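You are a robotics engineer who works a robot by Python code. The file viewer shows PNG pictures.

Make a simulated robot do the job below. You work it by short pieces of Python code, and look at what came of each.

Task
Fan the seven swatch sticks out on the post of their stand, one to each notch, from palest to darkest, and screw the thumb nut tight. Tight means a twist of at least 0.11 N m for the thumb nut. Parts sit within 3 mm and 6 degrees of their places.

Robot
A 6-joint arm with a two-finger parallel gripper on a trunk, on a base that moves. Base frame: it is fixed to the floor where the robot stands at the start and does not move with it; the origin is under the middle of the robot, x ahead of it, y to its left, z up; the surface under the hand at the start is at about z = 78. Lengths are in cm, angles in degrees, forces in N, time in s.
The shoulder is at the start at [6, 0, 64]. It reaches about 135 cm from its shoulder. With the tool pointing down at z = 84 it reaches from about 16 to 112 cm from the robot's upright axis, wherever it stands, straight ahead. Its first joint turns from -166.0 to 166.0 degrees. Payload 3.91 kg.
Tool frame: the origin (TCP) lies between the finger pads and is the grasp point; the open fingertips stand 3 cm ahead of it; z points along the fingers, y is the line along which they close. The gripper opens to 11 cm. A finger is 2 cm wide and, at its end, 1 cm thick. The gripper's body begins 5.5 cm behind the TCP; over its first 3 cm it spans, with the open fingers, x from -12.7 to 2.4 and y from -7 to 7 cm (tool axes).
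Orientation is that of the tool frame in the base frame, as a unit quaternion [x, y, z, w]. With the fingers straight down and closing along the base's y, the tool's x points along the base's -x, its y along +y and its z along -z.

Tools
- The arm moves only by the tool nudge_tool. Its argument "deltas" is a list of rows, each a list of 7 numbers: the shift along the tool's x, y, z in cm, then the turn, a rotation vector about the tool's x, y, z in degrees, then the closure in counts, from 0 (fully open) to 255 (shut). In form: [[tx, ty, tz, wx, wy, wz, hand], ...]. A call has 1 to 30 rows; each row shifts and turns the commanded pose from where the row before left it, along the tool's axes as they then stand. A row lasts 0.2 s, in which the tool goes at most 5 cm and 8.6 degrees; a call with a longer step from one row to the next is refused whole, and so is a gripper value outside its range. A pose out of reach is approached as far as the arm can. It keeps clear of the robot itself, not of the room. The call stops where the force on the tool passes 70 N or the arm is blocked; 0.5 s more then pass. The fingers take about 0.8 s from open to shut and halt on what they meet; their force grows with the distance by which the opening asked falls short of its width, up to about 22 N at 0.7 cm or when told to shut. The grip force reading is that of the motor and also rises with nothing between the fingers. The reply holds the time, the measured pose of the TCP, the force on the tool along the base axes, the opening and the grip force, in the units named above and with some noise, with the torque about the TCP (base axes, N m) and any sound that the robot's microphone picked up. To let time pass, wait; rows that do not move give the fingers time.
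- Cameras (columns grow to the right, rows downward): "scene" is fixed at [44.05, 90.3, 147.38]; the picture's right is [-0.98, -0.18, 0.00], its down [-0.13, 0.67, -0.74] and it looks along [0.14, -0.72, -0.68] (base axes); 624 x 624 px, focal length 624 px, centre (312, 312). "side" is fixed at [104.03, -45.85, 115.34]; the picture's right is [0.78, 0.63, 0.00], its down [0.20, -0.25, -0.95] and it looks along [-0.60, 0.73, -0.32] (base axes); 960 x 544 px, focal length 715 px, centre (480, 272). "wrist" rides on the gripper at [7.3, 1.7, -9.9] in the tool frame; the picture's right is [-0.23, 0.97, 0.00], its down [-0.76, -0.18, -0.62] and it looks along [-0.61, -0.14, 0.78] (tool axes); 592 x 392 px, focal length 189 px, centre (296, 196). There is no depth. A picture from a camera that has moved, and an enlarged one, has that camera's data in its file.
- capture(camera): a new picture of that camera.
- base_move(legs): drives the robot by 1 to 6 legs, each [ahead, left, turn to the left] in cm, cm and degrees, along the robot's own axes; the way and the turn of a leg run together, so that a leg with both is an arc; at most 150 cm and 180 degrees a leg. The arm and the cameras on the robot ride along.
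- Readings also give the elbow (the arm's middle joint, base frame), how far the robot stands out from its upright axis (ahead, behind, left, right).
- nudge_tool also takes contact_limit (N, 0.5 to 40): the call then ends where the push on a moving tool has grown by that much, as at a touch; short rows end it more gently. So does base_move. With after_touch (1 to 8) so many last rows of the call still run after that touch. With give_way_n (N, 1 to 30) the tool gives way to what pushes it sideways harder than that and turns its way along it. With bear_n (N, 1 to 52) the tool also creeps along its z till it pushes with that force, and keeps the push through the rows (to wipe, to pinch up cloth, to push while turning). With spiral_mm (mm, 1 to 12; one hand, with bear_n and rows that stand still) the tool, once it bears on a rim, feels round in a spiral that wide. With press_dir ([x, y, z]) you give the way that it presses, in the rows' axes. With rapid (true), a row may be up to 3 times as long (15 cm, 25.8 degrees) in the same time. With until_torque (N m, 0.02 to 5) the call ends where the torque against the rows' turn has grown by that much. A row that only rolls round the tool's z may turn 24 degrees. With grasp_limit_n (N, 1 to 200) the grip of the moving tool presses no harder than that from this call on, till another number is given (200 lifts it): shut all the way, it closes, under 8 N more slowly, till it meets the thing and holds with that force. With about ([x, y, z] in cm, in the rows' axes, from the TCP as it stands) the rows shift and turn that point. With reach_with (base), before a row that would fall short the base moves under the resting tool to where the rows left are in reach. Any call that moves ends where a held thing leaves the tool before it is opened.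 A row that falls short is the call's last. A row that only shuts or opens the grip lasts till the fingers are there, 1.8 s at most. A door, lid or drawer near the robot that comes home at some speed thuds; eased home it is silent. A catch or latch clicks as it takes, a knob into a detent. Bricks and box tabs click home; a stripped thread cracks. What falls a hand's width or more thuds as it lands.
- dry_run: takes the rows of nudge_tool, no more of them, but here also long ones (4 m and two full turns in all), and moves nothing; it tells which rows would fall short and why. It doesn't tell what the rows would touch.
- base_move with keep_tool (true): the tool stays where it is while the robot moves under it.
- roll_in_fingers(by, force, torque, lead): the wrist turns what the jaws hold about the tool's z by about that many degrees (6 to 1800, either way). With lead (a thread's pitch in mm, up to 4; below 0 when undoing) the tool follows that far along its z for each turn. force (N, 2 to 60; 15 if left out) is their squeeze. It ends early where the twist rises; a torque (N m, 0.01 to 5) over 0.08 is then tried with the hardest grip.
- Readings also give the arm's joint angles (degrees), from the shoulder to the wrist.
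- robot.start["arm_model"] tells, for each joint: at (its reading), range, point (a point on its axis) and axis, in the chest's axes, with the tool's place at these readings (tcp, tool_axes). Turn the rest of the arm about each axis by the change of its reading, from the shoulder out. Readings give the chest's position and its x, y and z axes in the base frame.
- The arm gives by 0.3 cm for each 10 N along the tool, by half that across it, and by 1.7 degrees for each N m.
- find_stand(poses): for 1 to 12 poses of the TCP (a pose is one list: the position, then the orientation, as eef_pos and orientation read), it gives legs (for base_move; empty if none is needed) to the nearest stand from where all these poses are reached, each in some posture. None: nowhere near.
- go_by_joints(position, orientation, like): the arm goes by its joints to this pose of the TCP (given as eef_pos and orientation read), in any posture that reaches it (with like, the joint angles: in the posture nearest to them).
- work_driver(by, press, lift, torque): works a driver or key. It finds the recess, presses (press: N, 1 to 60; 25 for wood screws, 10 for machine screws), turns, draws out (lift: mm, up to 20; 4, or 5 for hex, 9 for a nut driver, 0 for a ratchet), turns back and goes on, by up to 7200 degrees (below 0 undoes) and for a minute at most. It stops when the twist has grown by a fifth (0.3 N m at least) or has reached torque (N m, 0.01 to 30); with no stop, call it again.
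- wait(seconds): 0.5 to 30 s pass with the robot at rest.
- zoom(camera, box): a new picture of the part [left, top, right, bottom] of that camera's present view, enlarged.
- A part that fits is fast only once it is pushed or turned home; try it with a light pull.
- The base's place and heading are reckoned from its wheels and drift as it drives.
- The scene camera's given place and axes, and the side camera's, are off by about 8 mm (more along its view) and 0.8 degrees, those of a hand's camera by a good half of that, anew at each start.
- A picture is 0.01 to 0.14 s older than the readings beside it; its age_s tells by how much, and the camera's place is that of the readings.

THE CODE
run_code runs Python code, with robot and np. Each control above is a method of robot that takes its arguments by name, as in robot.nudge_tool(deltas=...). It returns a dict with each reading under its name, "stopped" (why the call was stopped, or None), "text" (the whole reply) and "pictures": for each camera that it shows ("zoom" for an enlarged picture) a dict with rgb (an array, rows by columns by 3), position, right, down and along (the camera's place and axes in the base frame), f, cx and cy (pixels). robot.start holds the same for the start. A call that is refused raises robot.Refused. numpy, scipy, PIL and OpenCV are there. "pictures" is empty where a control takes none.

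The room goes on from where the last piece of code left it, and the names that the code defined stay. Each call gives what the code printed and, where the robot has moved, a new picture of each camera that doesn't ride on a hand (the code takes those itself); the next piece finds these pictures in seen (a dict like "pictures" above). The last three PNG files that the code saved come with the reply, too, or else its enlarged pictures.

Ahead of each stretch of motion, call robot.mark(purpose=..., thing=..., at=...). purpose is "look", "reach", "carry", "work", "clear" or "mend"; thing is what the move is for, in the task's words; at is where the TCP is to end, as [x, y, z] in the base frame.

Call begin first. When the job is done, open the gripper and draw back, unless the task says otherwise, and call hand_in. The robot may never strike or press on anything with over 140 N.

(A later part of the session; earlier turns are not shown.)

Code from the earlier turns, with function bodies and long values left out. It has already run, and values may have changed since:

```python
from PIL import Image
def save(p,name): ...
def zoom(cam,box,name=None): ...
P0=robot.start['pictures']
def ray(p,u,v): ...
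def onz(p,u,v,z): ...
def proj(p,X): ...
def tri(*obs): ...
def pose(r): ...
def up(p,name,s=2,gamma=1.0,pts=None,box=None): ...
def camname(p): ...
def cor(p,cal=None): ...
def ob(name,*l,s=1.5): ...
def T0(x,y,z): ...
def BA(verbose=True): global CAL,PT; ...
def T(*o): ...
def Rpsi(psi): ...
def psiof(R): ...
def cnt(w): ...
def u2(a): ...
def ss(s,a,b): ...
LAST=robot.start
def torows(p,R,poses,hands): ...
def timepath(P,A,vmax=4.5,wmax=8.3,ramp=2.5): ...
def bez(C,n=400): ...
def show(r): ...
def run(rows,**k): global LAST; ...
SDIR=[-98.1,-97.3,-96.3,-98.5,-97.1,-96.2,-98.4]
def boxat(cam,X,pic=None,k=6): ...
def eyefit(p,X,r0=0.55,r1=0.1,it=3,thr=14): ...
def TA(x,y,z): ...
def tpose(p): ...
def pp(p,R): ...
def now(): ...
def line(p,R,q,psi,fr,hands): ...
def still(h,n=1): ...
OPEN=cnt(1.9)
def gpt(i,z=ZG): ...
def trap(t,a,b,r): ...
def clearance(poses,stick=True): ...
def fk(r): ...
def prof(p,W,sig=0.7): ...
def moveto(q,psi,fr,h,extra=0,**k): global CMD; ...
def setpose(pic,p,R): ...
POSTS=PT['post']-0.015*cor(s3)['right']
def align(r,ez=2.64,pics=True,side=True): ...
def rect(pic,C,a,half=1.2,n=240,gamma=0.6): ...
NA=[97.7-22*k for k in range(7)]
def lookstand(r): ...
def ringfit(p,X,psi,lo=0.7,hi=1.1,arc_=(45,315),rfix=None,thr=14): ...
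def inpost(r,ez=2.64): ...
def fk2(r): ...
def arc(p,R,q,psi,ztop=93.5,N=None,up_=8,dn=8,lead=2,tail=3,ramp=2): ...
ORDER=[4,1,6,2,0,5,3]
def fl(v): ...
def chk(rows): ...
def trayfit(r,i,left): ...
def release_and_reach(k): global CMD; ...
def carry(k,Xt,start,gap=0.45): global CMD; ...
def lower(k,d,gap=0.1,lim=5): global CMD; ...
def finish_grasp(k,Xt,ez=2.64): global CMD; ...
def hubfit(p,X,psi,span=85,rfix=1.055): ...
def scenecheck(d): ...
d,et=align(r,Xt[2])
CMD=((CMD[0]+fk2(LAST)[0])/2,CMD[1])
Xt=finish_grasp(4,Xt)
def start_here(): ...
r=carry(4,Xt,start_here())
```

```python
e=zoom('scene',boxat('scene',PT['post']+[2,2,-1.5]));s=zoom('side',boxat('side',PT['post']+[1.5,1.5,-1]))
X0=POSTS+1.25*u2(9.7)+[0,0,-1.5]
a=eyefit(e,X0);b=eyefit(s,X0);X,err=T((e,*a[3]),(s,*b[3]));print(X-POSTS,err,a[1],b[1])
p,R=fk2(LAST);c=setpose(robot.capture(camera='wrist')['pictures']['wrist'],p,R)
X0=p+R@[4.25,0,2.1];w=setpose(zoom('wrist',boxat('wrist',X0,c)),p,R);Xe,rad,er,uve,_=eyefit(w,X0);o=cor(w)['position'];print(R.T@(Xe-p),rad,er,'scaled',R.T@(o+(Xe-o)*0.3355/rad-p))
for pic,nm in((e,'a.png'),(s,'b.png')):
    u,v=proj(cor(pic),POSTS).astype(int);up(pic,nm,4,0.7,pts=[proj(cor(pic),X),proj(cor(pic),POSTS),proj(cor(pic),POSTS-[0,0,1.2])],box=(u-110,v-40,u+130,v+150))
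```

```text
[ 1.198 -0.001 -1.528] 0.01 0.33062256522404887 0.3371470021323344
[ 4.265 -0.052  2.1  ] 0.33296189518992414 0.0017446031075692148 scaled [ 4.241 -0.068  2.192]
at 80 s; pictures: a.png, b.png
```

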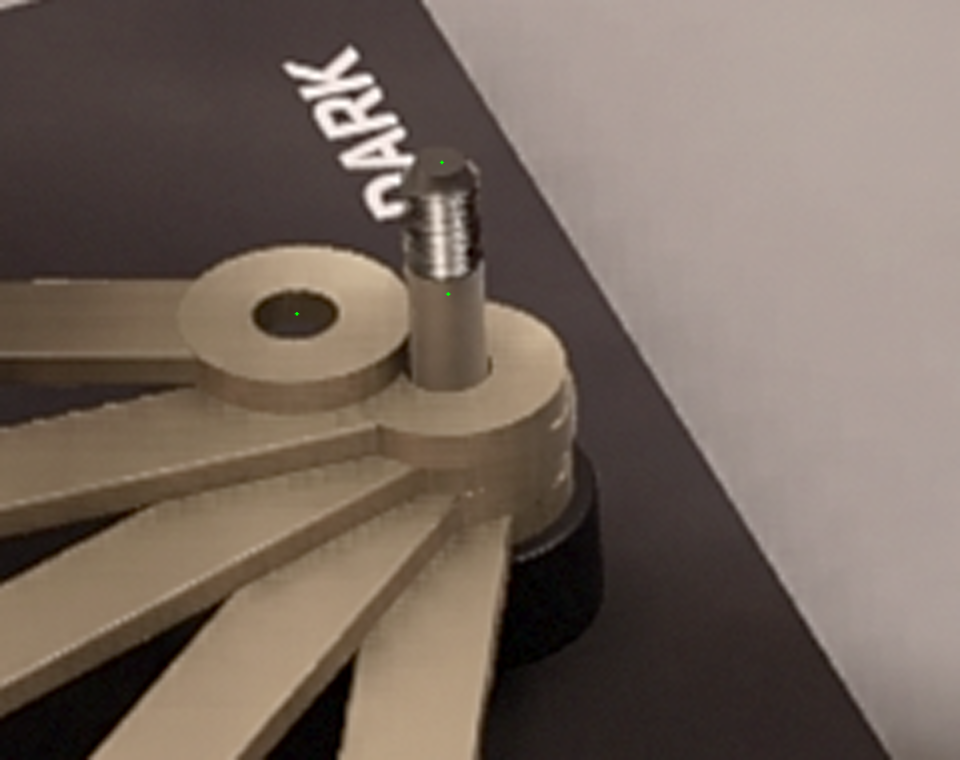

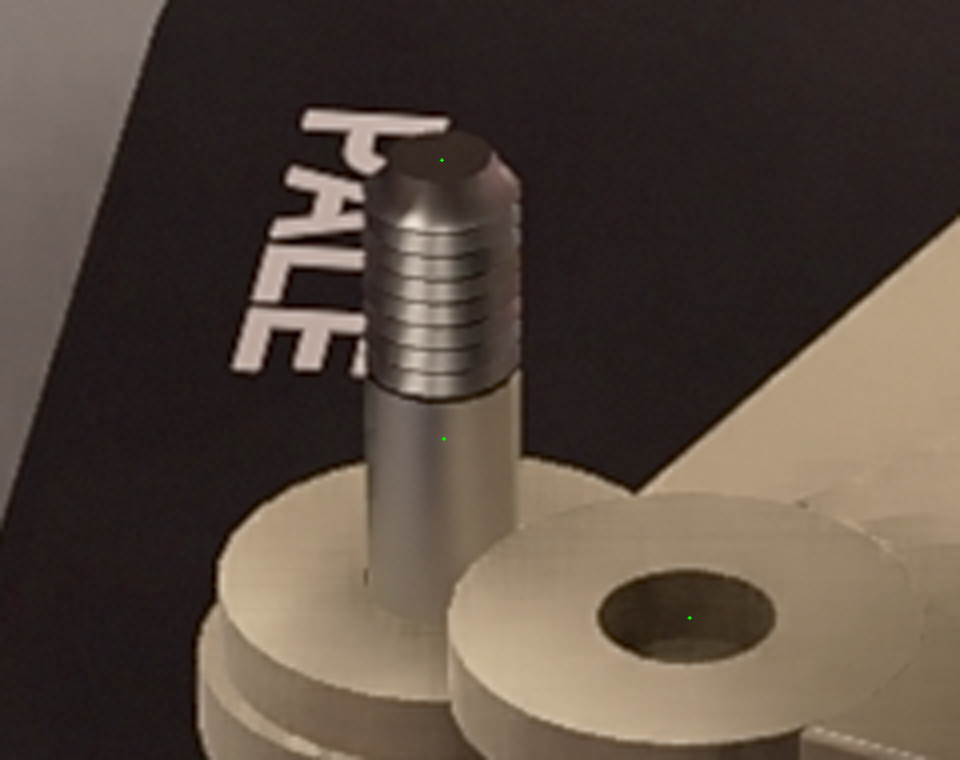

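```python
p,R=CMD
offs=[(0,0,.4),(0,0,1.2),(0,0,2.1),(0,0,2.9),(-.2,0,3.3),(-.7,-.03,3.38),(-1.15,-.05,3.38)]
poses=[(p+o,R) for o in np.array(offs)]
robot.mark(purpose='mend',thing='red swatch stick',at=fl(poses[-1][0]))
r=run(torows(p,R,poses,[255]*7));CMD=poses[-1];pp(*CMD);pp(*fk2(r))
d,et=align(r,2.15);scenecheck(d)
```

```text
t 82.1 pos [71.47 -0.42 85.8 ] psi 9.76 tilt [ 0.238 -0.095] F [-0.3, 0.0, -0.1] T [-0.01, 0.02, 0.01] w 0.9 g 21.6 stop None
[71.492 -0.374 85.961] psi 9.70 tilt [0. 0.]
[71.62  -0.369 85.855] psi 9.70 tilt [0.434 0.011]
eye tool [ 4.226 -0.032  2.15 ] rad 0.3398 0.0017 hub r 1.055 0.0035
eye-post wrist [-0.006  0.086  0.786]  post robot frame [67.482 -1.197 82.887]
side [-0.037  0.06   0.785] r 0.334 0.0037
two fixed cameras [-0.045  0.101  0.756] 0.02 0.332
at 82 s; pictures: scene, side, a.png, b.png, c.png
```

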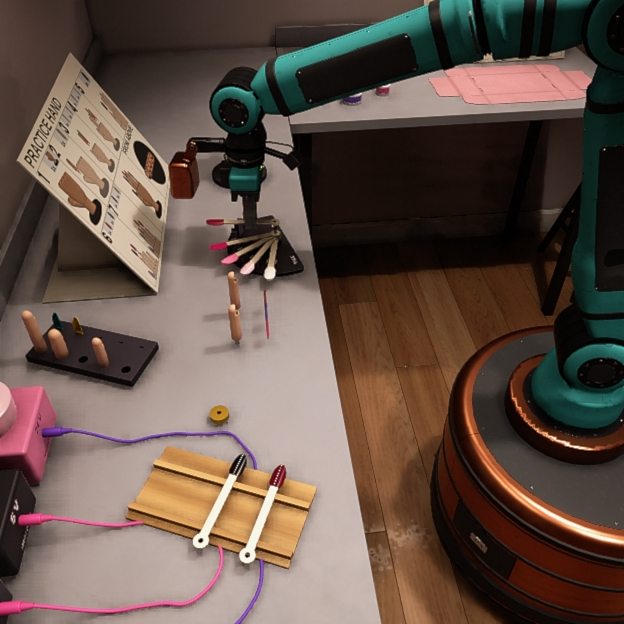

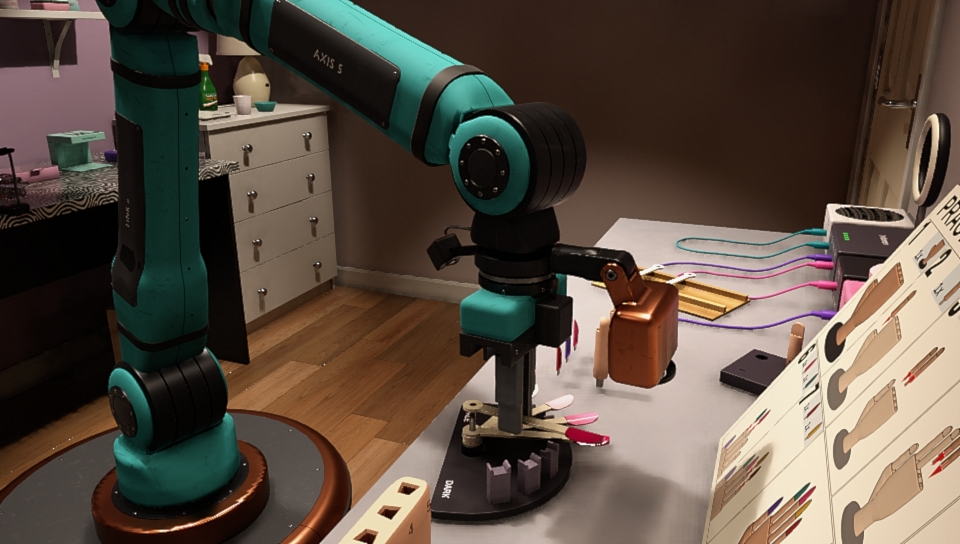

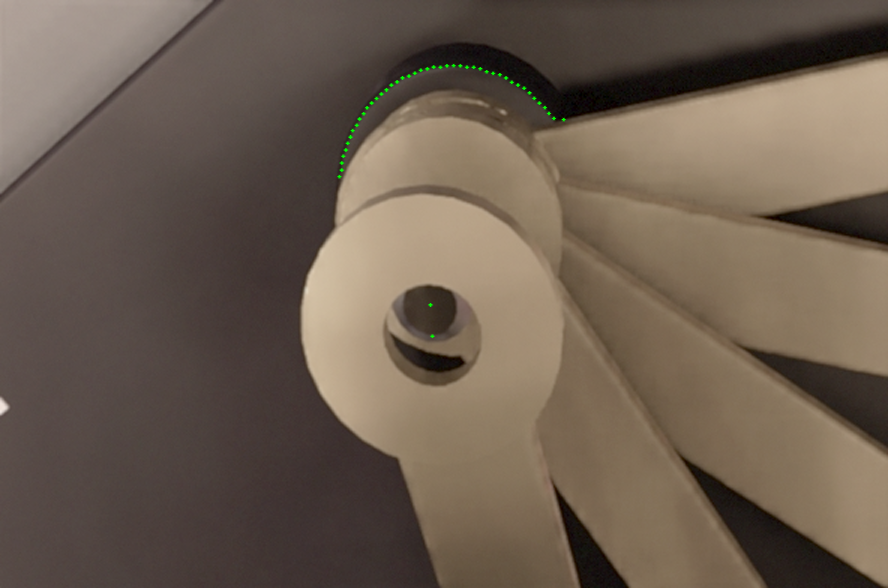

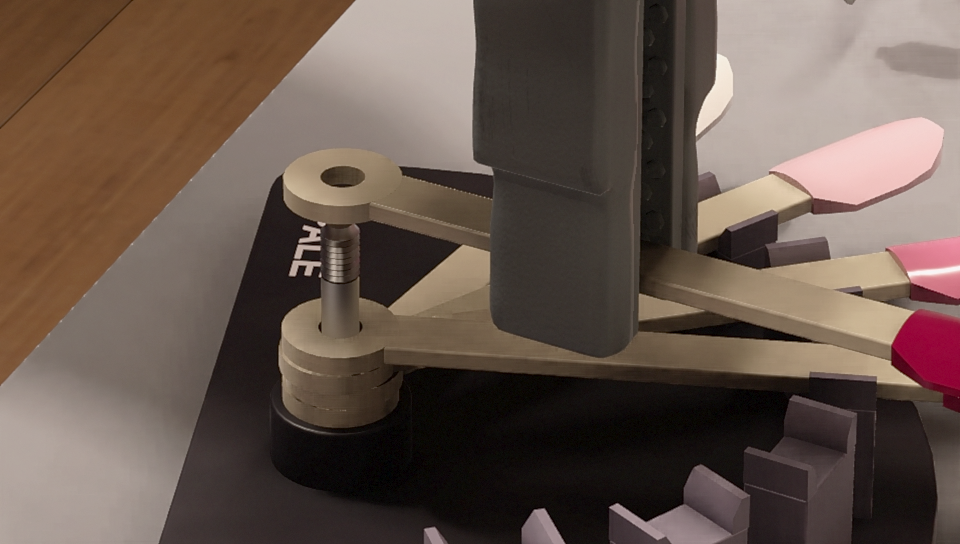

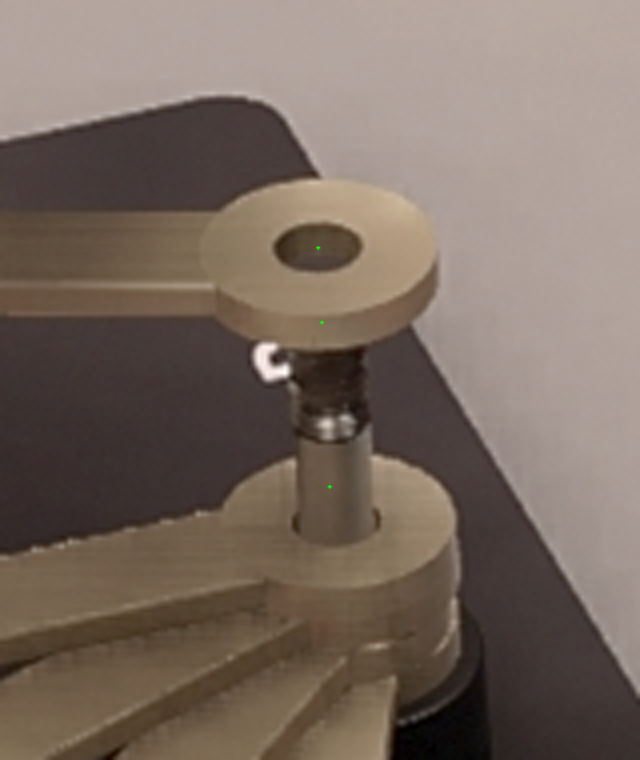

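```python
POSTS=POSTS+[-0.045,0.005,0]
robot.mark(purpose='carry',thing='red swatch stick',at=fl([71.6,-0.45,84.2]))
r=lower(4,np.array([0.0,0.086,0.775]),gap=0.6)
inpost(r,2.13)
up(zoom('side',boxat('side',PT['post']+[5,1,-1.5],k=5)),'b.png',1,0.7)
up(zoom('scene',boxat('scene',PT['post']+[5,2,-1.5])),'c.png',1.5,0.7)
```

```text
t 83.6 pos [71.58 -0.42 84.43] psi 9.87 tilt [ 0.02  -0.228] F [0.8, -1.7, 4.7] T [-0.09, 0.2, 0.05] w 0.9 g 21.9 stop None
[71.492 -0.46  84.286] psi 9.70 tilt [0. 0.]
[71.593 -0.329 84.377] psi 9.87 tilt [ 0.139 -0.164]
[0.4, 8.0, 0.0, 104.7, -0.2, 67.1, -10.2] went [-0.027  0.04  -1.478] of 1.6749999999999998
ring tool [ 4.209 -0.038  2.13 ] r 0.9032 0.0029
ring-hub [0.034 0.071 2.339] 1.055 side [ 0.006  0.048 -0.56 ]
at 84 s; pictures: scene, side, a.png, b.png, c.png
```

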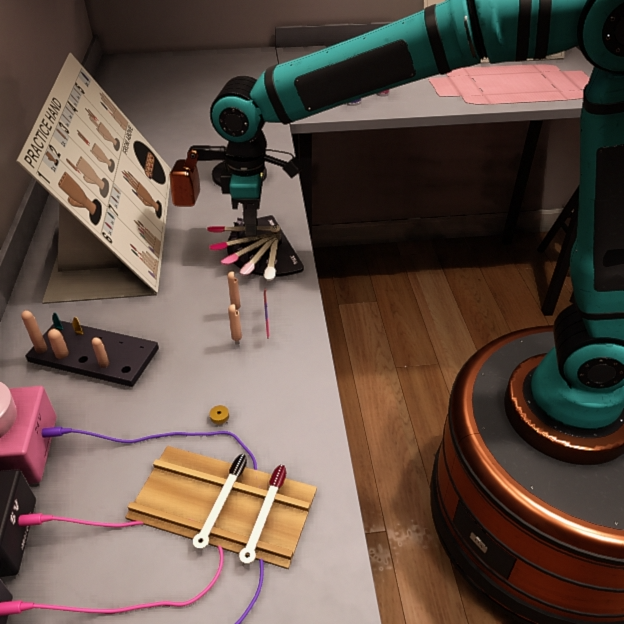

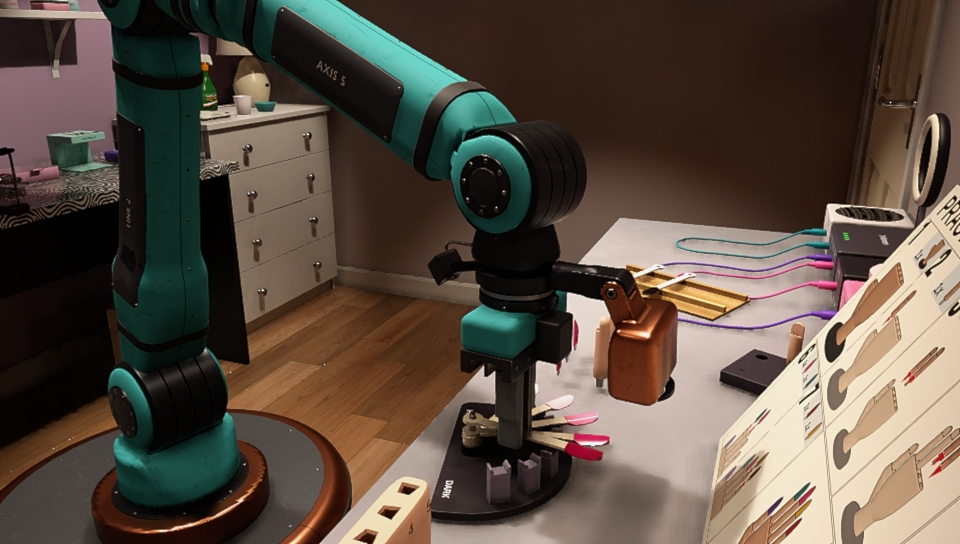

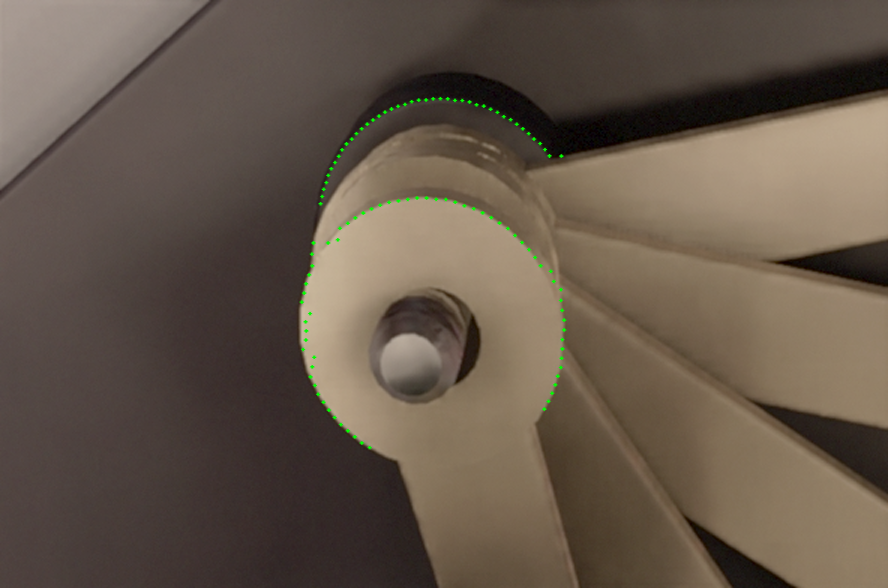

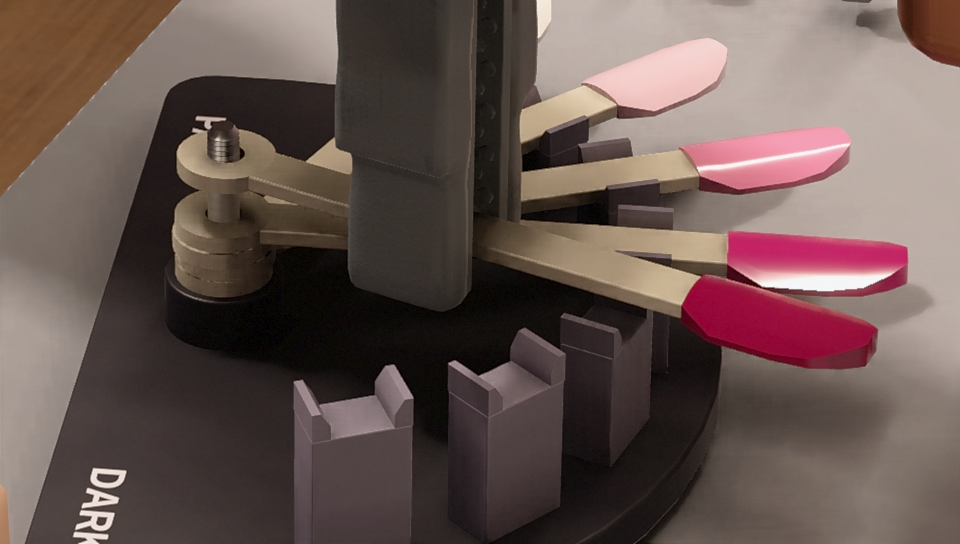

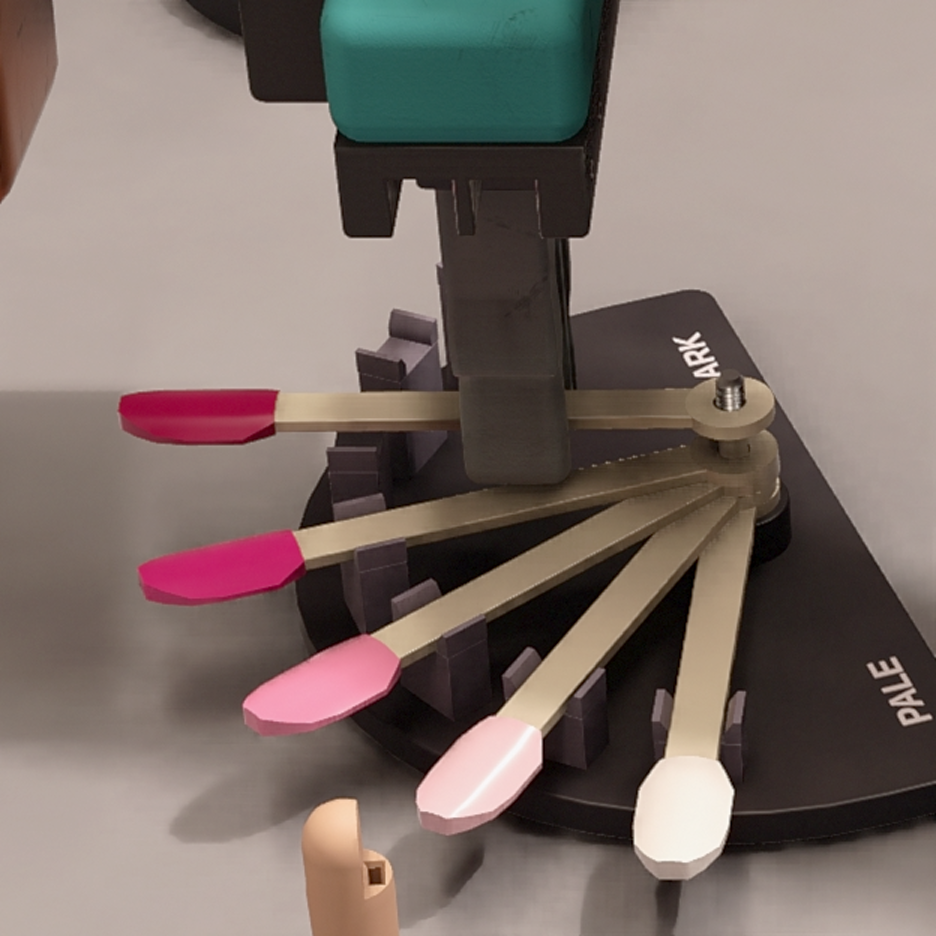

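```python
r=moveto(CMD[0]+[0,-0.11,-0.06],NA[4],[1],255,extra=1)
inpost(r,2.13)
up(zoom('side',boxat('side',PT['post']+[5,1,-1.5],k=5)),'b.png',1,0.7)
e=zoom('scene',boxat('scene',PT['post']+[5,2,-1.5]));up(e,'c.png',1.5,0.7)
```

```text
t 84.1 pos [71.52 -0.5  84.16] psi 9.76 tilt [0. 0.] F [-0.7, 1.1, 3.2] T [0.08, 0.01, -0.01] w 0.9 g 22.8 stop None
[71.492 -0.57  84.226] psi 9.70 tilt [0. 0.]
[71.67  -0.362 84.173] psi 9.80 tilt [0.24  0.013]
ring tool [ 4.178 -0.03   2.13 ] r 0.9086 0.0031
ring-hub [0.073 0.029 2.125] 1.055 side [ 0.366  0.267 -1.091]
at 84 s; pictures: scene, side, a.png, b.png, c.png
```

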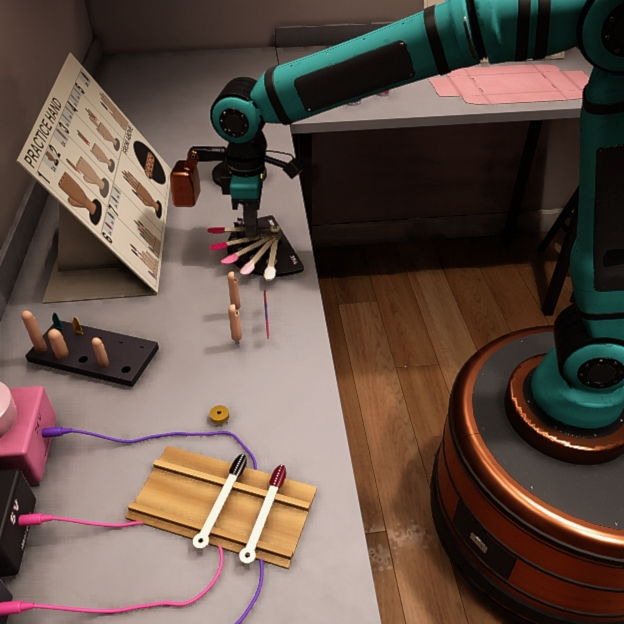

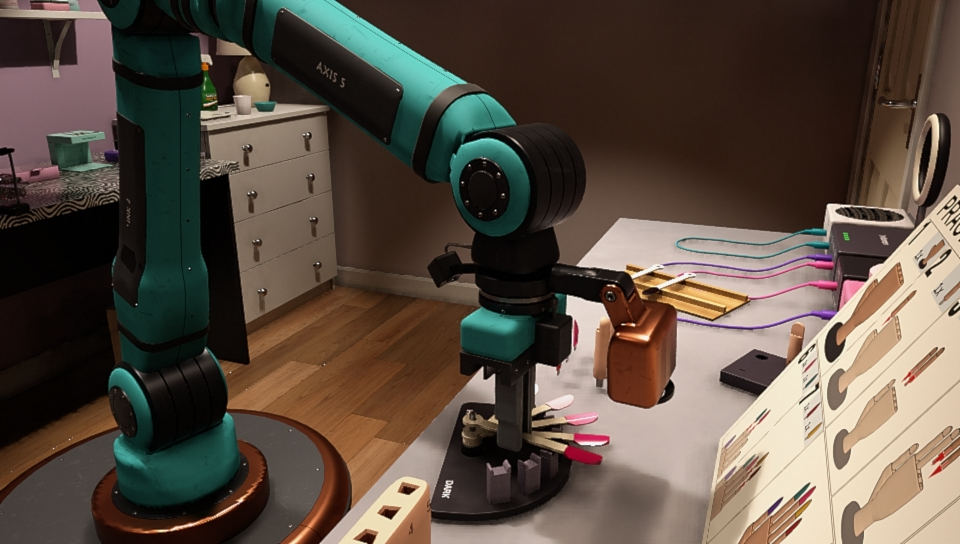

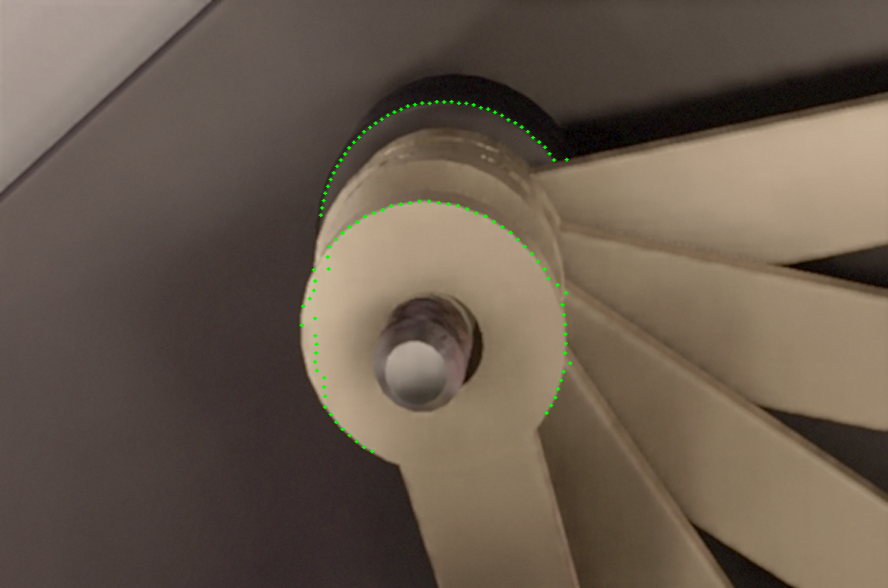

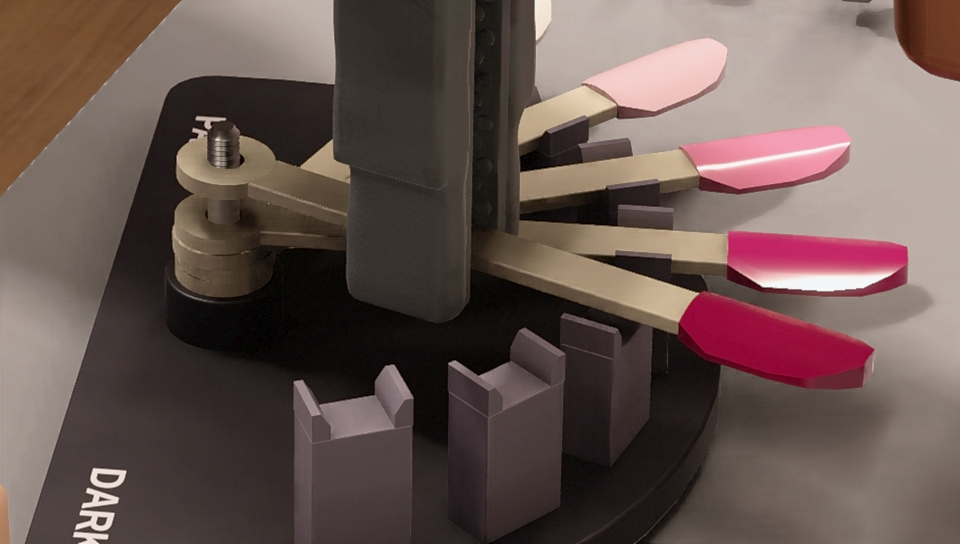

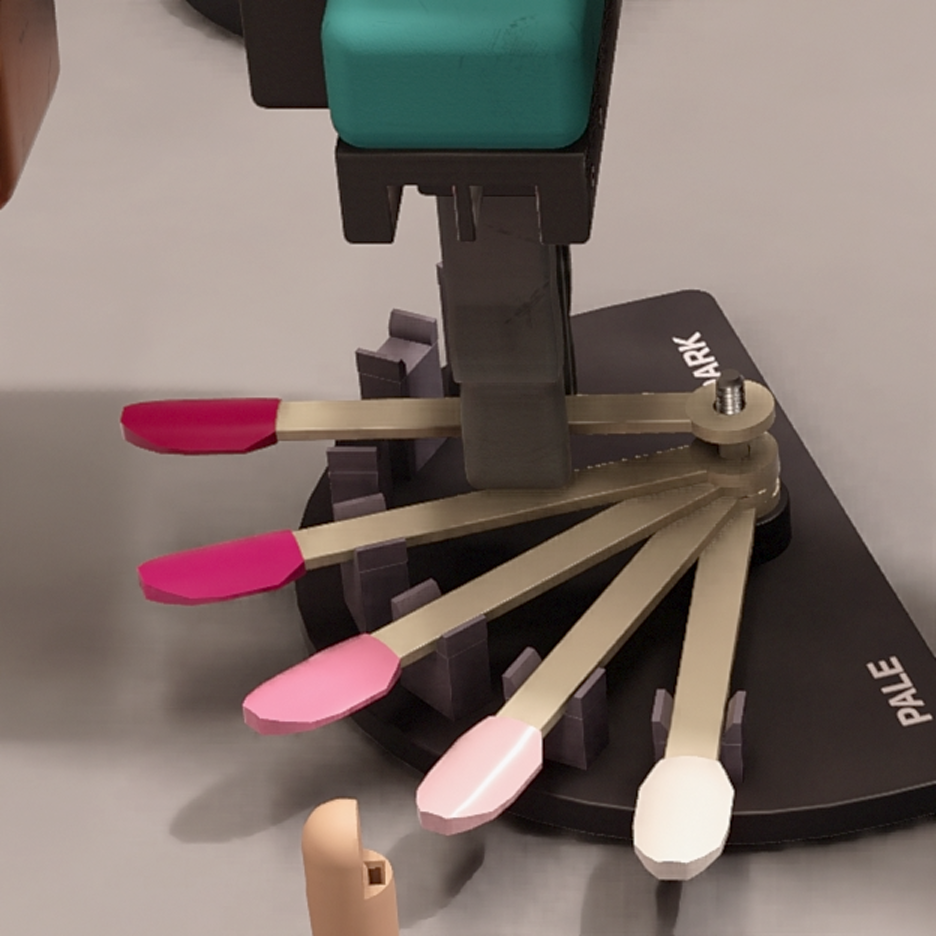

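```python
s=zoom('side',boxat('side',PT['post']+[5,1,-1.5],k=5))
X,err=T((s,689.5,306),(e,279.5/1.5,415/1.5));v=X-POSTS;print(v,err,np.degrees(np.arctan2(v[1],v[0])),np.hypot(*v[:2]))
X,err=T((s,728,248),(e,300/1.5,545/1.5));v=X-POSTS;print('hot pink',v,err,np.degrees(np.arctan2(v[1],v[0])),np.hypot(*v[:2]))
p,R=fk2(LAST);c=setpose(robot.capture(camera='wrist')['pictures']['wrist'],p,R);t1=[];t2=[]
for k in (0,1,2,6):
    C=np.array([67.48,-1.15,82.9])+7.65*u2(NA[k])+[0,0,-3+.3*k+.5]
    w=setpose(zoom('wrist',boxat('wrist',C,c)),p,R);t1.append(rect(w,C,NA[k]))
    t2.append(rect(e,POSTS+7.65*u2(NA[k])+[0,0,-3+.3*k+.5],NA[k]))
Image.fromarray(np.vstack([np.hstack(t1),np.hstack(t2)])).save('a.png')
```

```text
[ 9.017  1.598 -0.98 ] 0.03 10.048456115266848 9.157410086100615
hot pink [ 7.807  4.772 -1.821] 0.01 31.4339272841606 9.149507907955986
at 84 s; pictures: a.png
```

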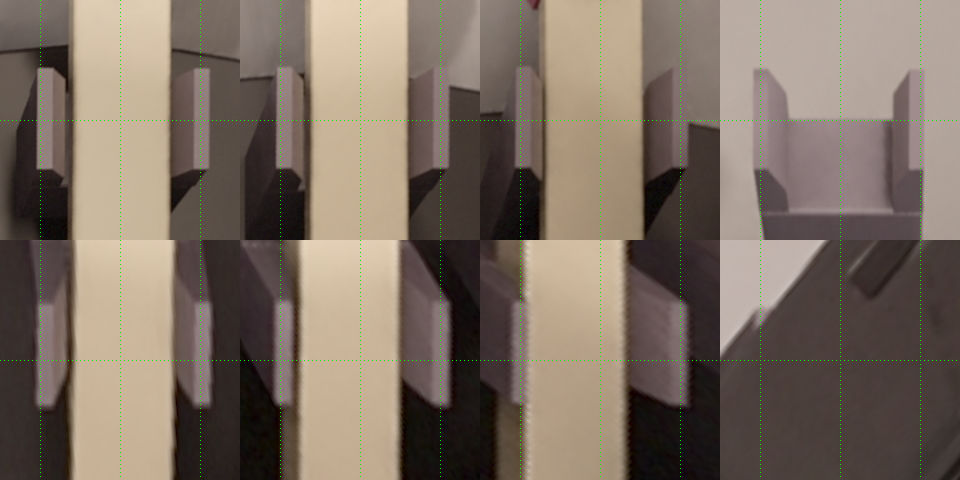

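```python
robot.mark(purpose='clear',thing='red swatch stick',at=fl(CMD[0]+[0,0,0.12]))
q=CMD[0]+[0,0,0.12]
r=run(line(*CMD,q,NA[4],[1],[255])+still(cnt(1.45)));CMD=(q,CMD[1])
up(zoom('side',boxat('side',PT['post']+[5,1,-1.5],k=5)),'b.png',1,0.7)
e=zoom('scene',boxat('scene',PT['post']+[5,2,-1.5]));up(e,'c.png',1.5,0.7)
```

```text
t 84.9 pos [71.5  -0.53 84.16] psi 9.76 tilt [0.104 0.124] F [-0.4, 0.2, 1.1] T [0.04, 0.0, -0.02] w 1.51 g 0.8 stop None
at 85 s; pictures: scene, side, b.png, c.png
```

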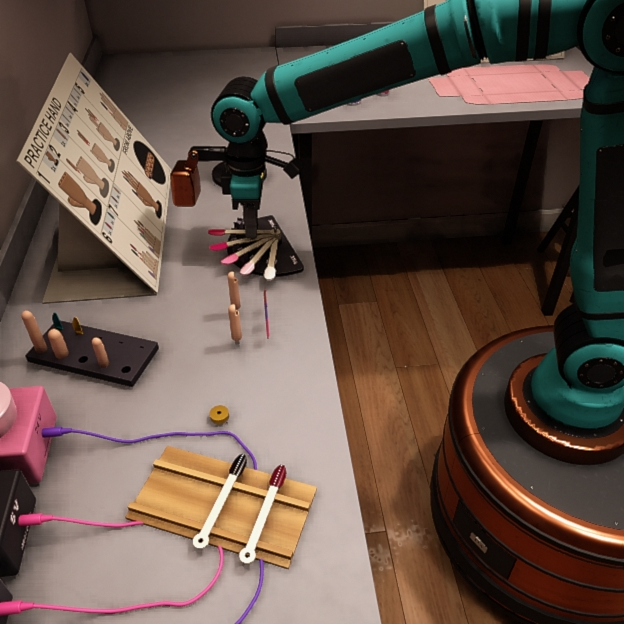

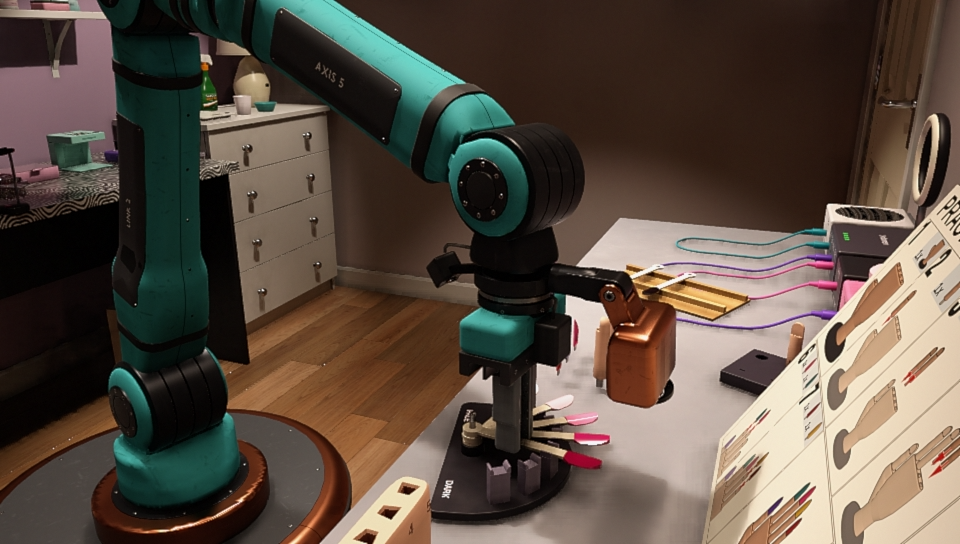

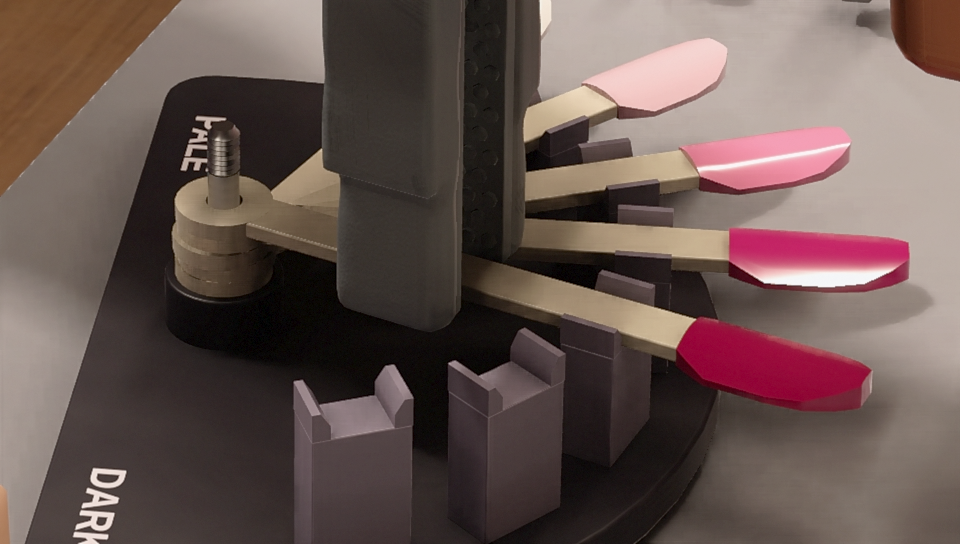

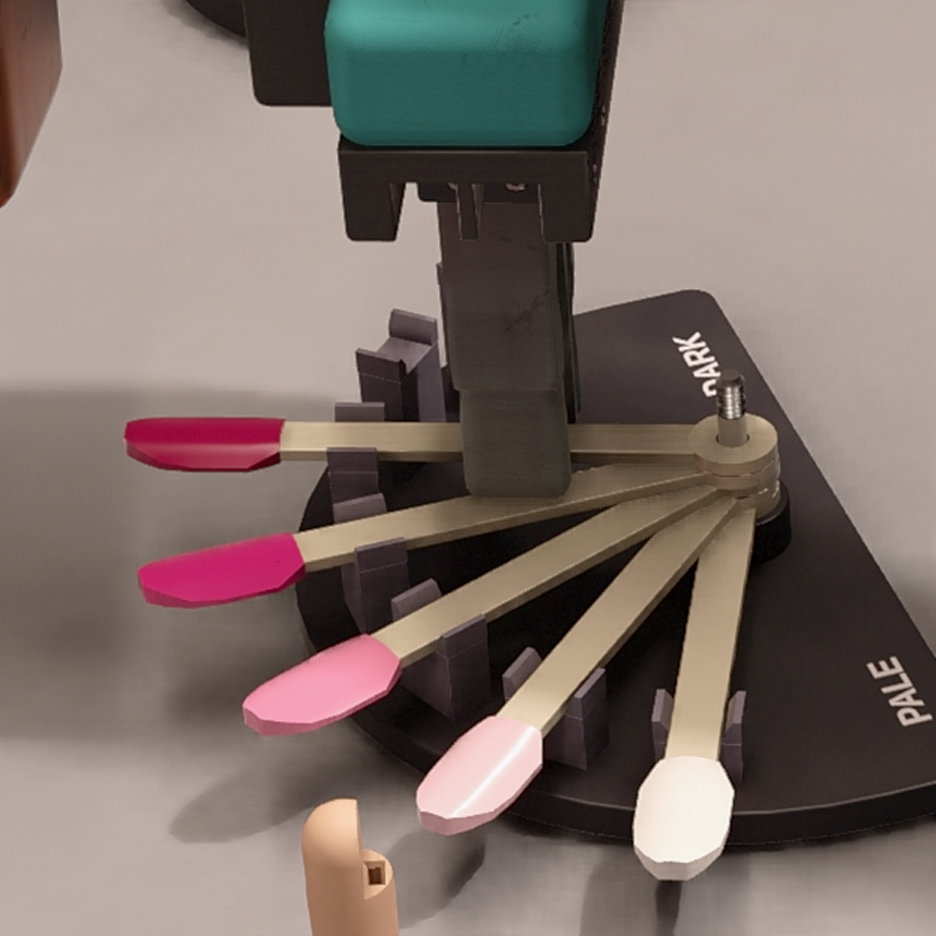

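```python
def trayfit(r,i,left):
    p,R=fk2(r);c=setpose(robot.capture(camera='wrist')['pictures']['wrist'],p,R)
    X0=PT['h%d'%i].copy()
    if r['gripper_width']<1.1: t=R.T@(X0-p);t[1]=0;X0=p+R@t
    z=setpose(zoom('wrist',boxat('wrist',X0,c)),p,R);X,rad,e,uv,E=eyefit(z,X0)
    o=cor(z)['position'];Xt=R.T@(o+(X-o)*0.335/rad-p);Xf=R.T@(X-p);print('eye in tool',Xt,'by FK',Xf,round(rad,4),round(e,4));up(c,'c.png',1.5,0.8)
    assert abs(rad-0.335)<0.008 and e<0.006,'bad eye fit'
    return (Xt+Xf)/2
_carry=carry
def carry(k,Xt,start,gap=0.45):
    assert 3.9<Xt[0]<4.6 and abs(Xt[1])<0.12 and 2.4<Xt[2]<2.85
    return _carry(k,Xt,start,gap)
k=5;i=ORDER[k];g=gpt(i,82.27)
CMD=((CMD[0]+fk2(LAST)[0])/2,CMD[1])
poses=arc(*CMD,g,SDIR[i]);n=len(poses);H=cnt(1.45)+(OPEN-cnt(1.45))*(np.arange(n)>=4)
rows=torows(*CMD,poses,H);chk(rows);print(clearance(poses,False).min())
robot.mark(purpose='reach',thing='burgundy swatch stick',at=fl(g))
r=run(rows);CMD=poses[-1];pp(*CMD);pp(*fk2(r))
up(zoom('side',boxat('side',PT['post']+[4,2,-1.5],k=4)),'a.png',1,0.7);up(zoom('scene',boxat('scene',PT['post']+[4,2,-1.5],k=5)),'b.png',1,0.7)
Xt=trayfit(r,i,ORDER[k:])
```

```text
22 rows, max step [4.58 7.07]
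3.6620201844842484
t 90.2 pos [56.07 54.43 82.34] psi -96.32 tilt [ 0.162 -0.009] F [-0.6, 0.5, -0.5] T [0.03, -0.02, -0.01] w 1.9 g 0.0 stop None
[56.492 54.526 82.27 ] psi -96.36 tilt [0. 0.]
[56.433 54.468 82.34 ] psi -96.19 tilt [ 0.434 -0.022]
eye in tool [4.224 0.156 2.693] by FK [4.216 0.151 2.727] 0.3359 0.002
at 90 s; pictures: scene, side, a.png, b.png, c.png
```

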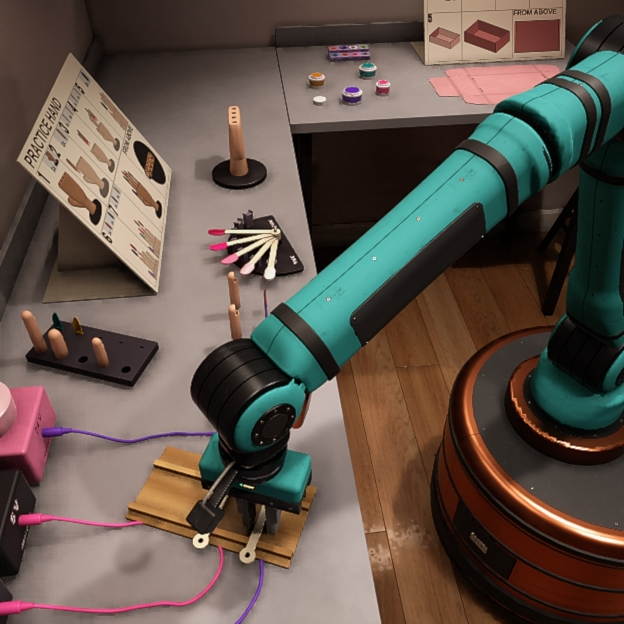

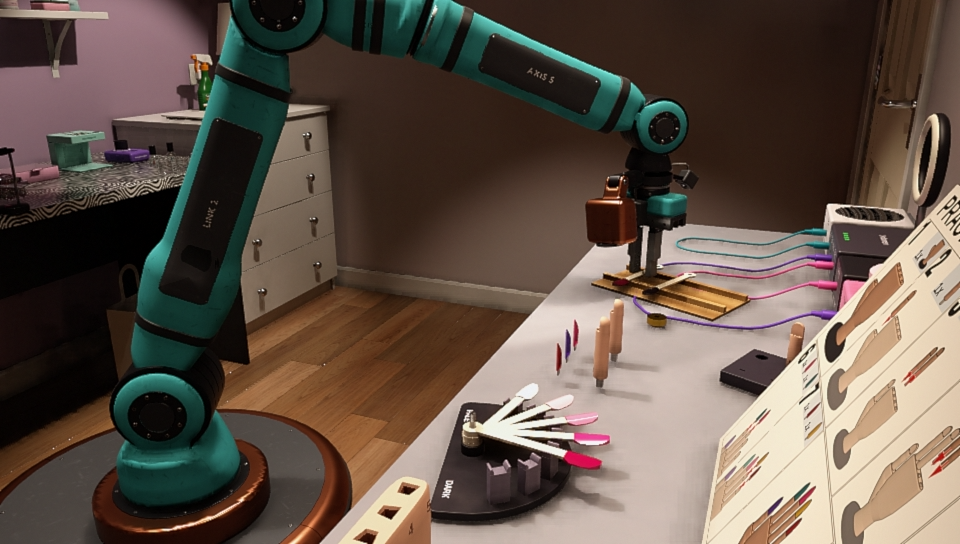

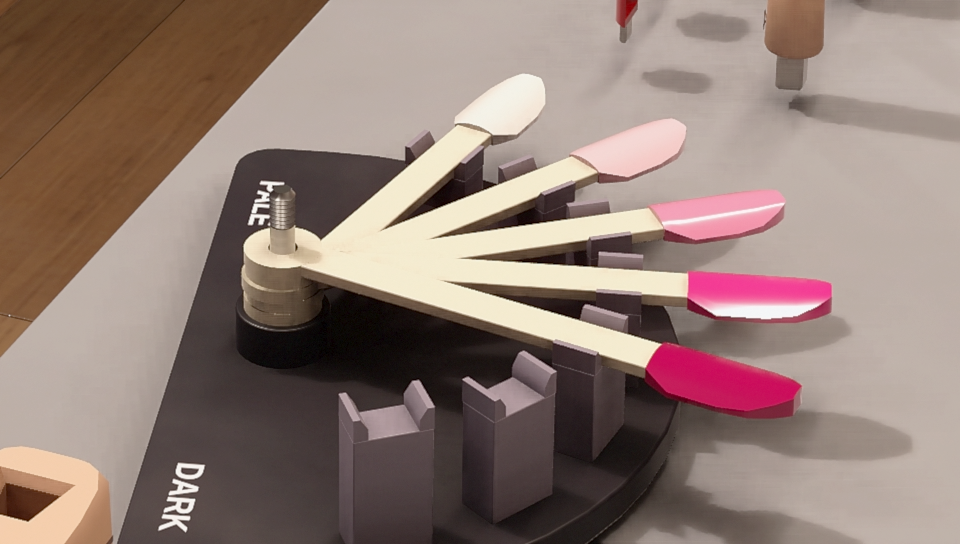

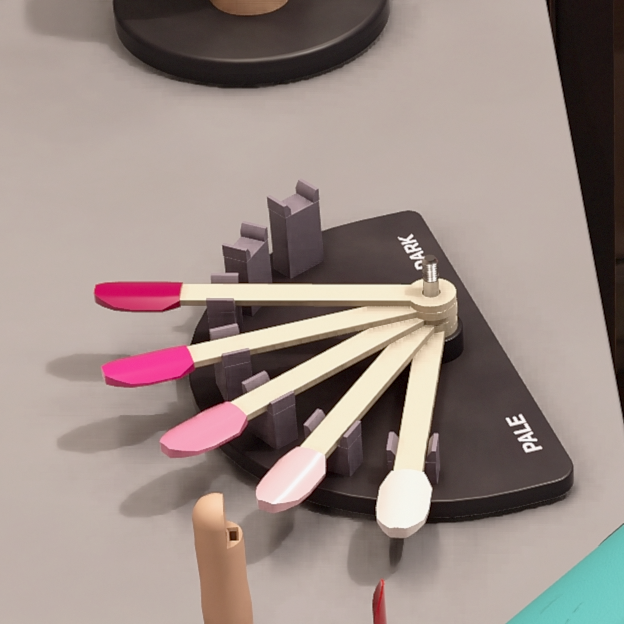

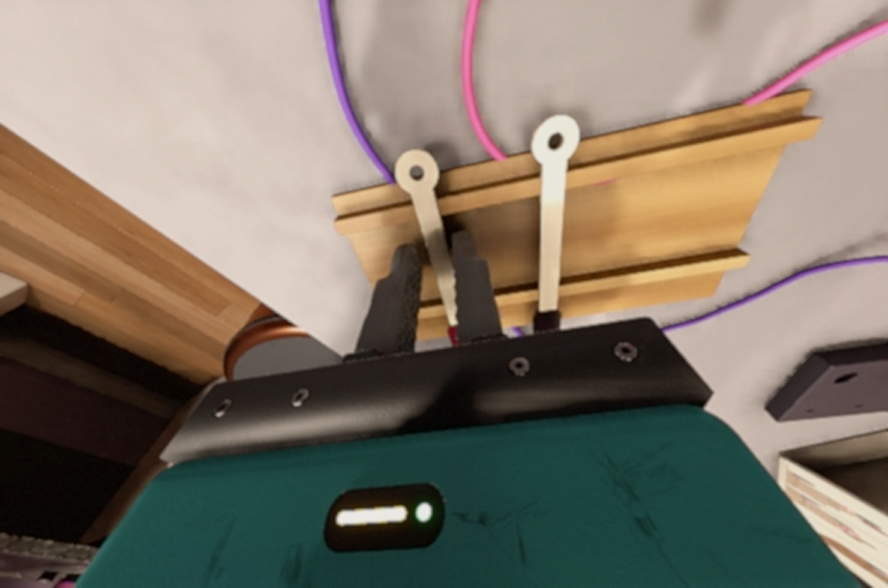

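```python
NA=[97.55-22*k for k in range(7)];PO=np.array([67.48,-1.19,82.9])
Xt=finish_grasp(5,Xt)
assert 0.8<LAST['gripper_width']<1.0
r=carry(5,Xt,start_here())
d,et=align(r,Xt[2]);scenecheck(d)
```

```text
dy 0.14 dz 0.07 dpsi -0.17
t 90.8 pos [56.07 54.39 82.37] psi -96.16 tilt [ 0.238 -0.094] F [-0.2, 0.1, 1.1] T [0.06, 0.01, -0.02] w 0.9 g 22.0 stop None
[56.492 54.526 82.27 ] psi -96.36 tilt [0. 0.]
[56.407 54.488 82.35 ] psi -96.13 tilt [0.372 0.046]
[-47.4, 16.4, 0.0, 95.7, -0.2, 67.5, 143.6]
eye in tool [ 4.252 -0.03   2.725] by FK [ 4.248 -0.033  2.74 ] 0.3354 0.0013
22 rows, max step [4.74 5.59]
clear 3.6620201844842484
t 96.1 pos [71.77 -2.33 86.34] psi -12.29 tilt [0. 0.] F [-0.4, -1.5, -0.1] T [-0.02, -0.01, 0.01] w 0.9 g 22.0 stop None
[71.63  -2.106 86.383] psi -12.45 tilt [0. 0.]
[71.711 -2.114 86.292] psi -12.27 tilt [ 0.131 -0.079]
[2.0, 7.6, 0.0, 103.1, -0.1, 69.1, 10.3]
eye tool [ 4.241 -0.016  2.733] rad 0.3366 0.0019 hub r 1.055 0.0033
eye-post wrist [ 0.133 -0.085  0.627]  post robot frame [67.437 -1.147 82.922]
side [ 0.13  -0.088  0.629] r 0.333 0.0044
two fixed cameras [ 0.136 -0.071  0.617] 0.02 0.334
at 96 s; pictures: scene, side, a.png, b.png, c.png
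```

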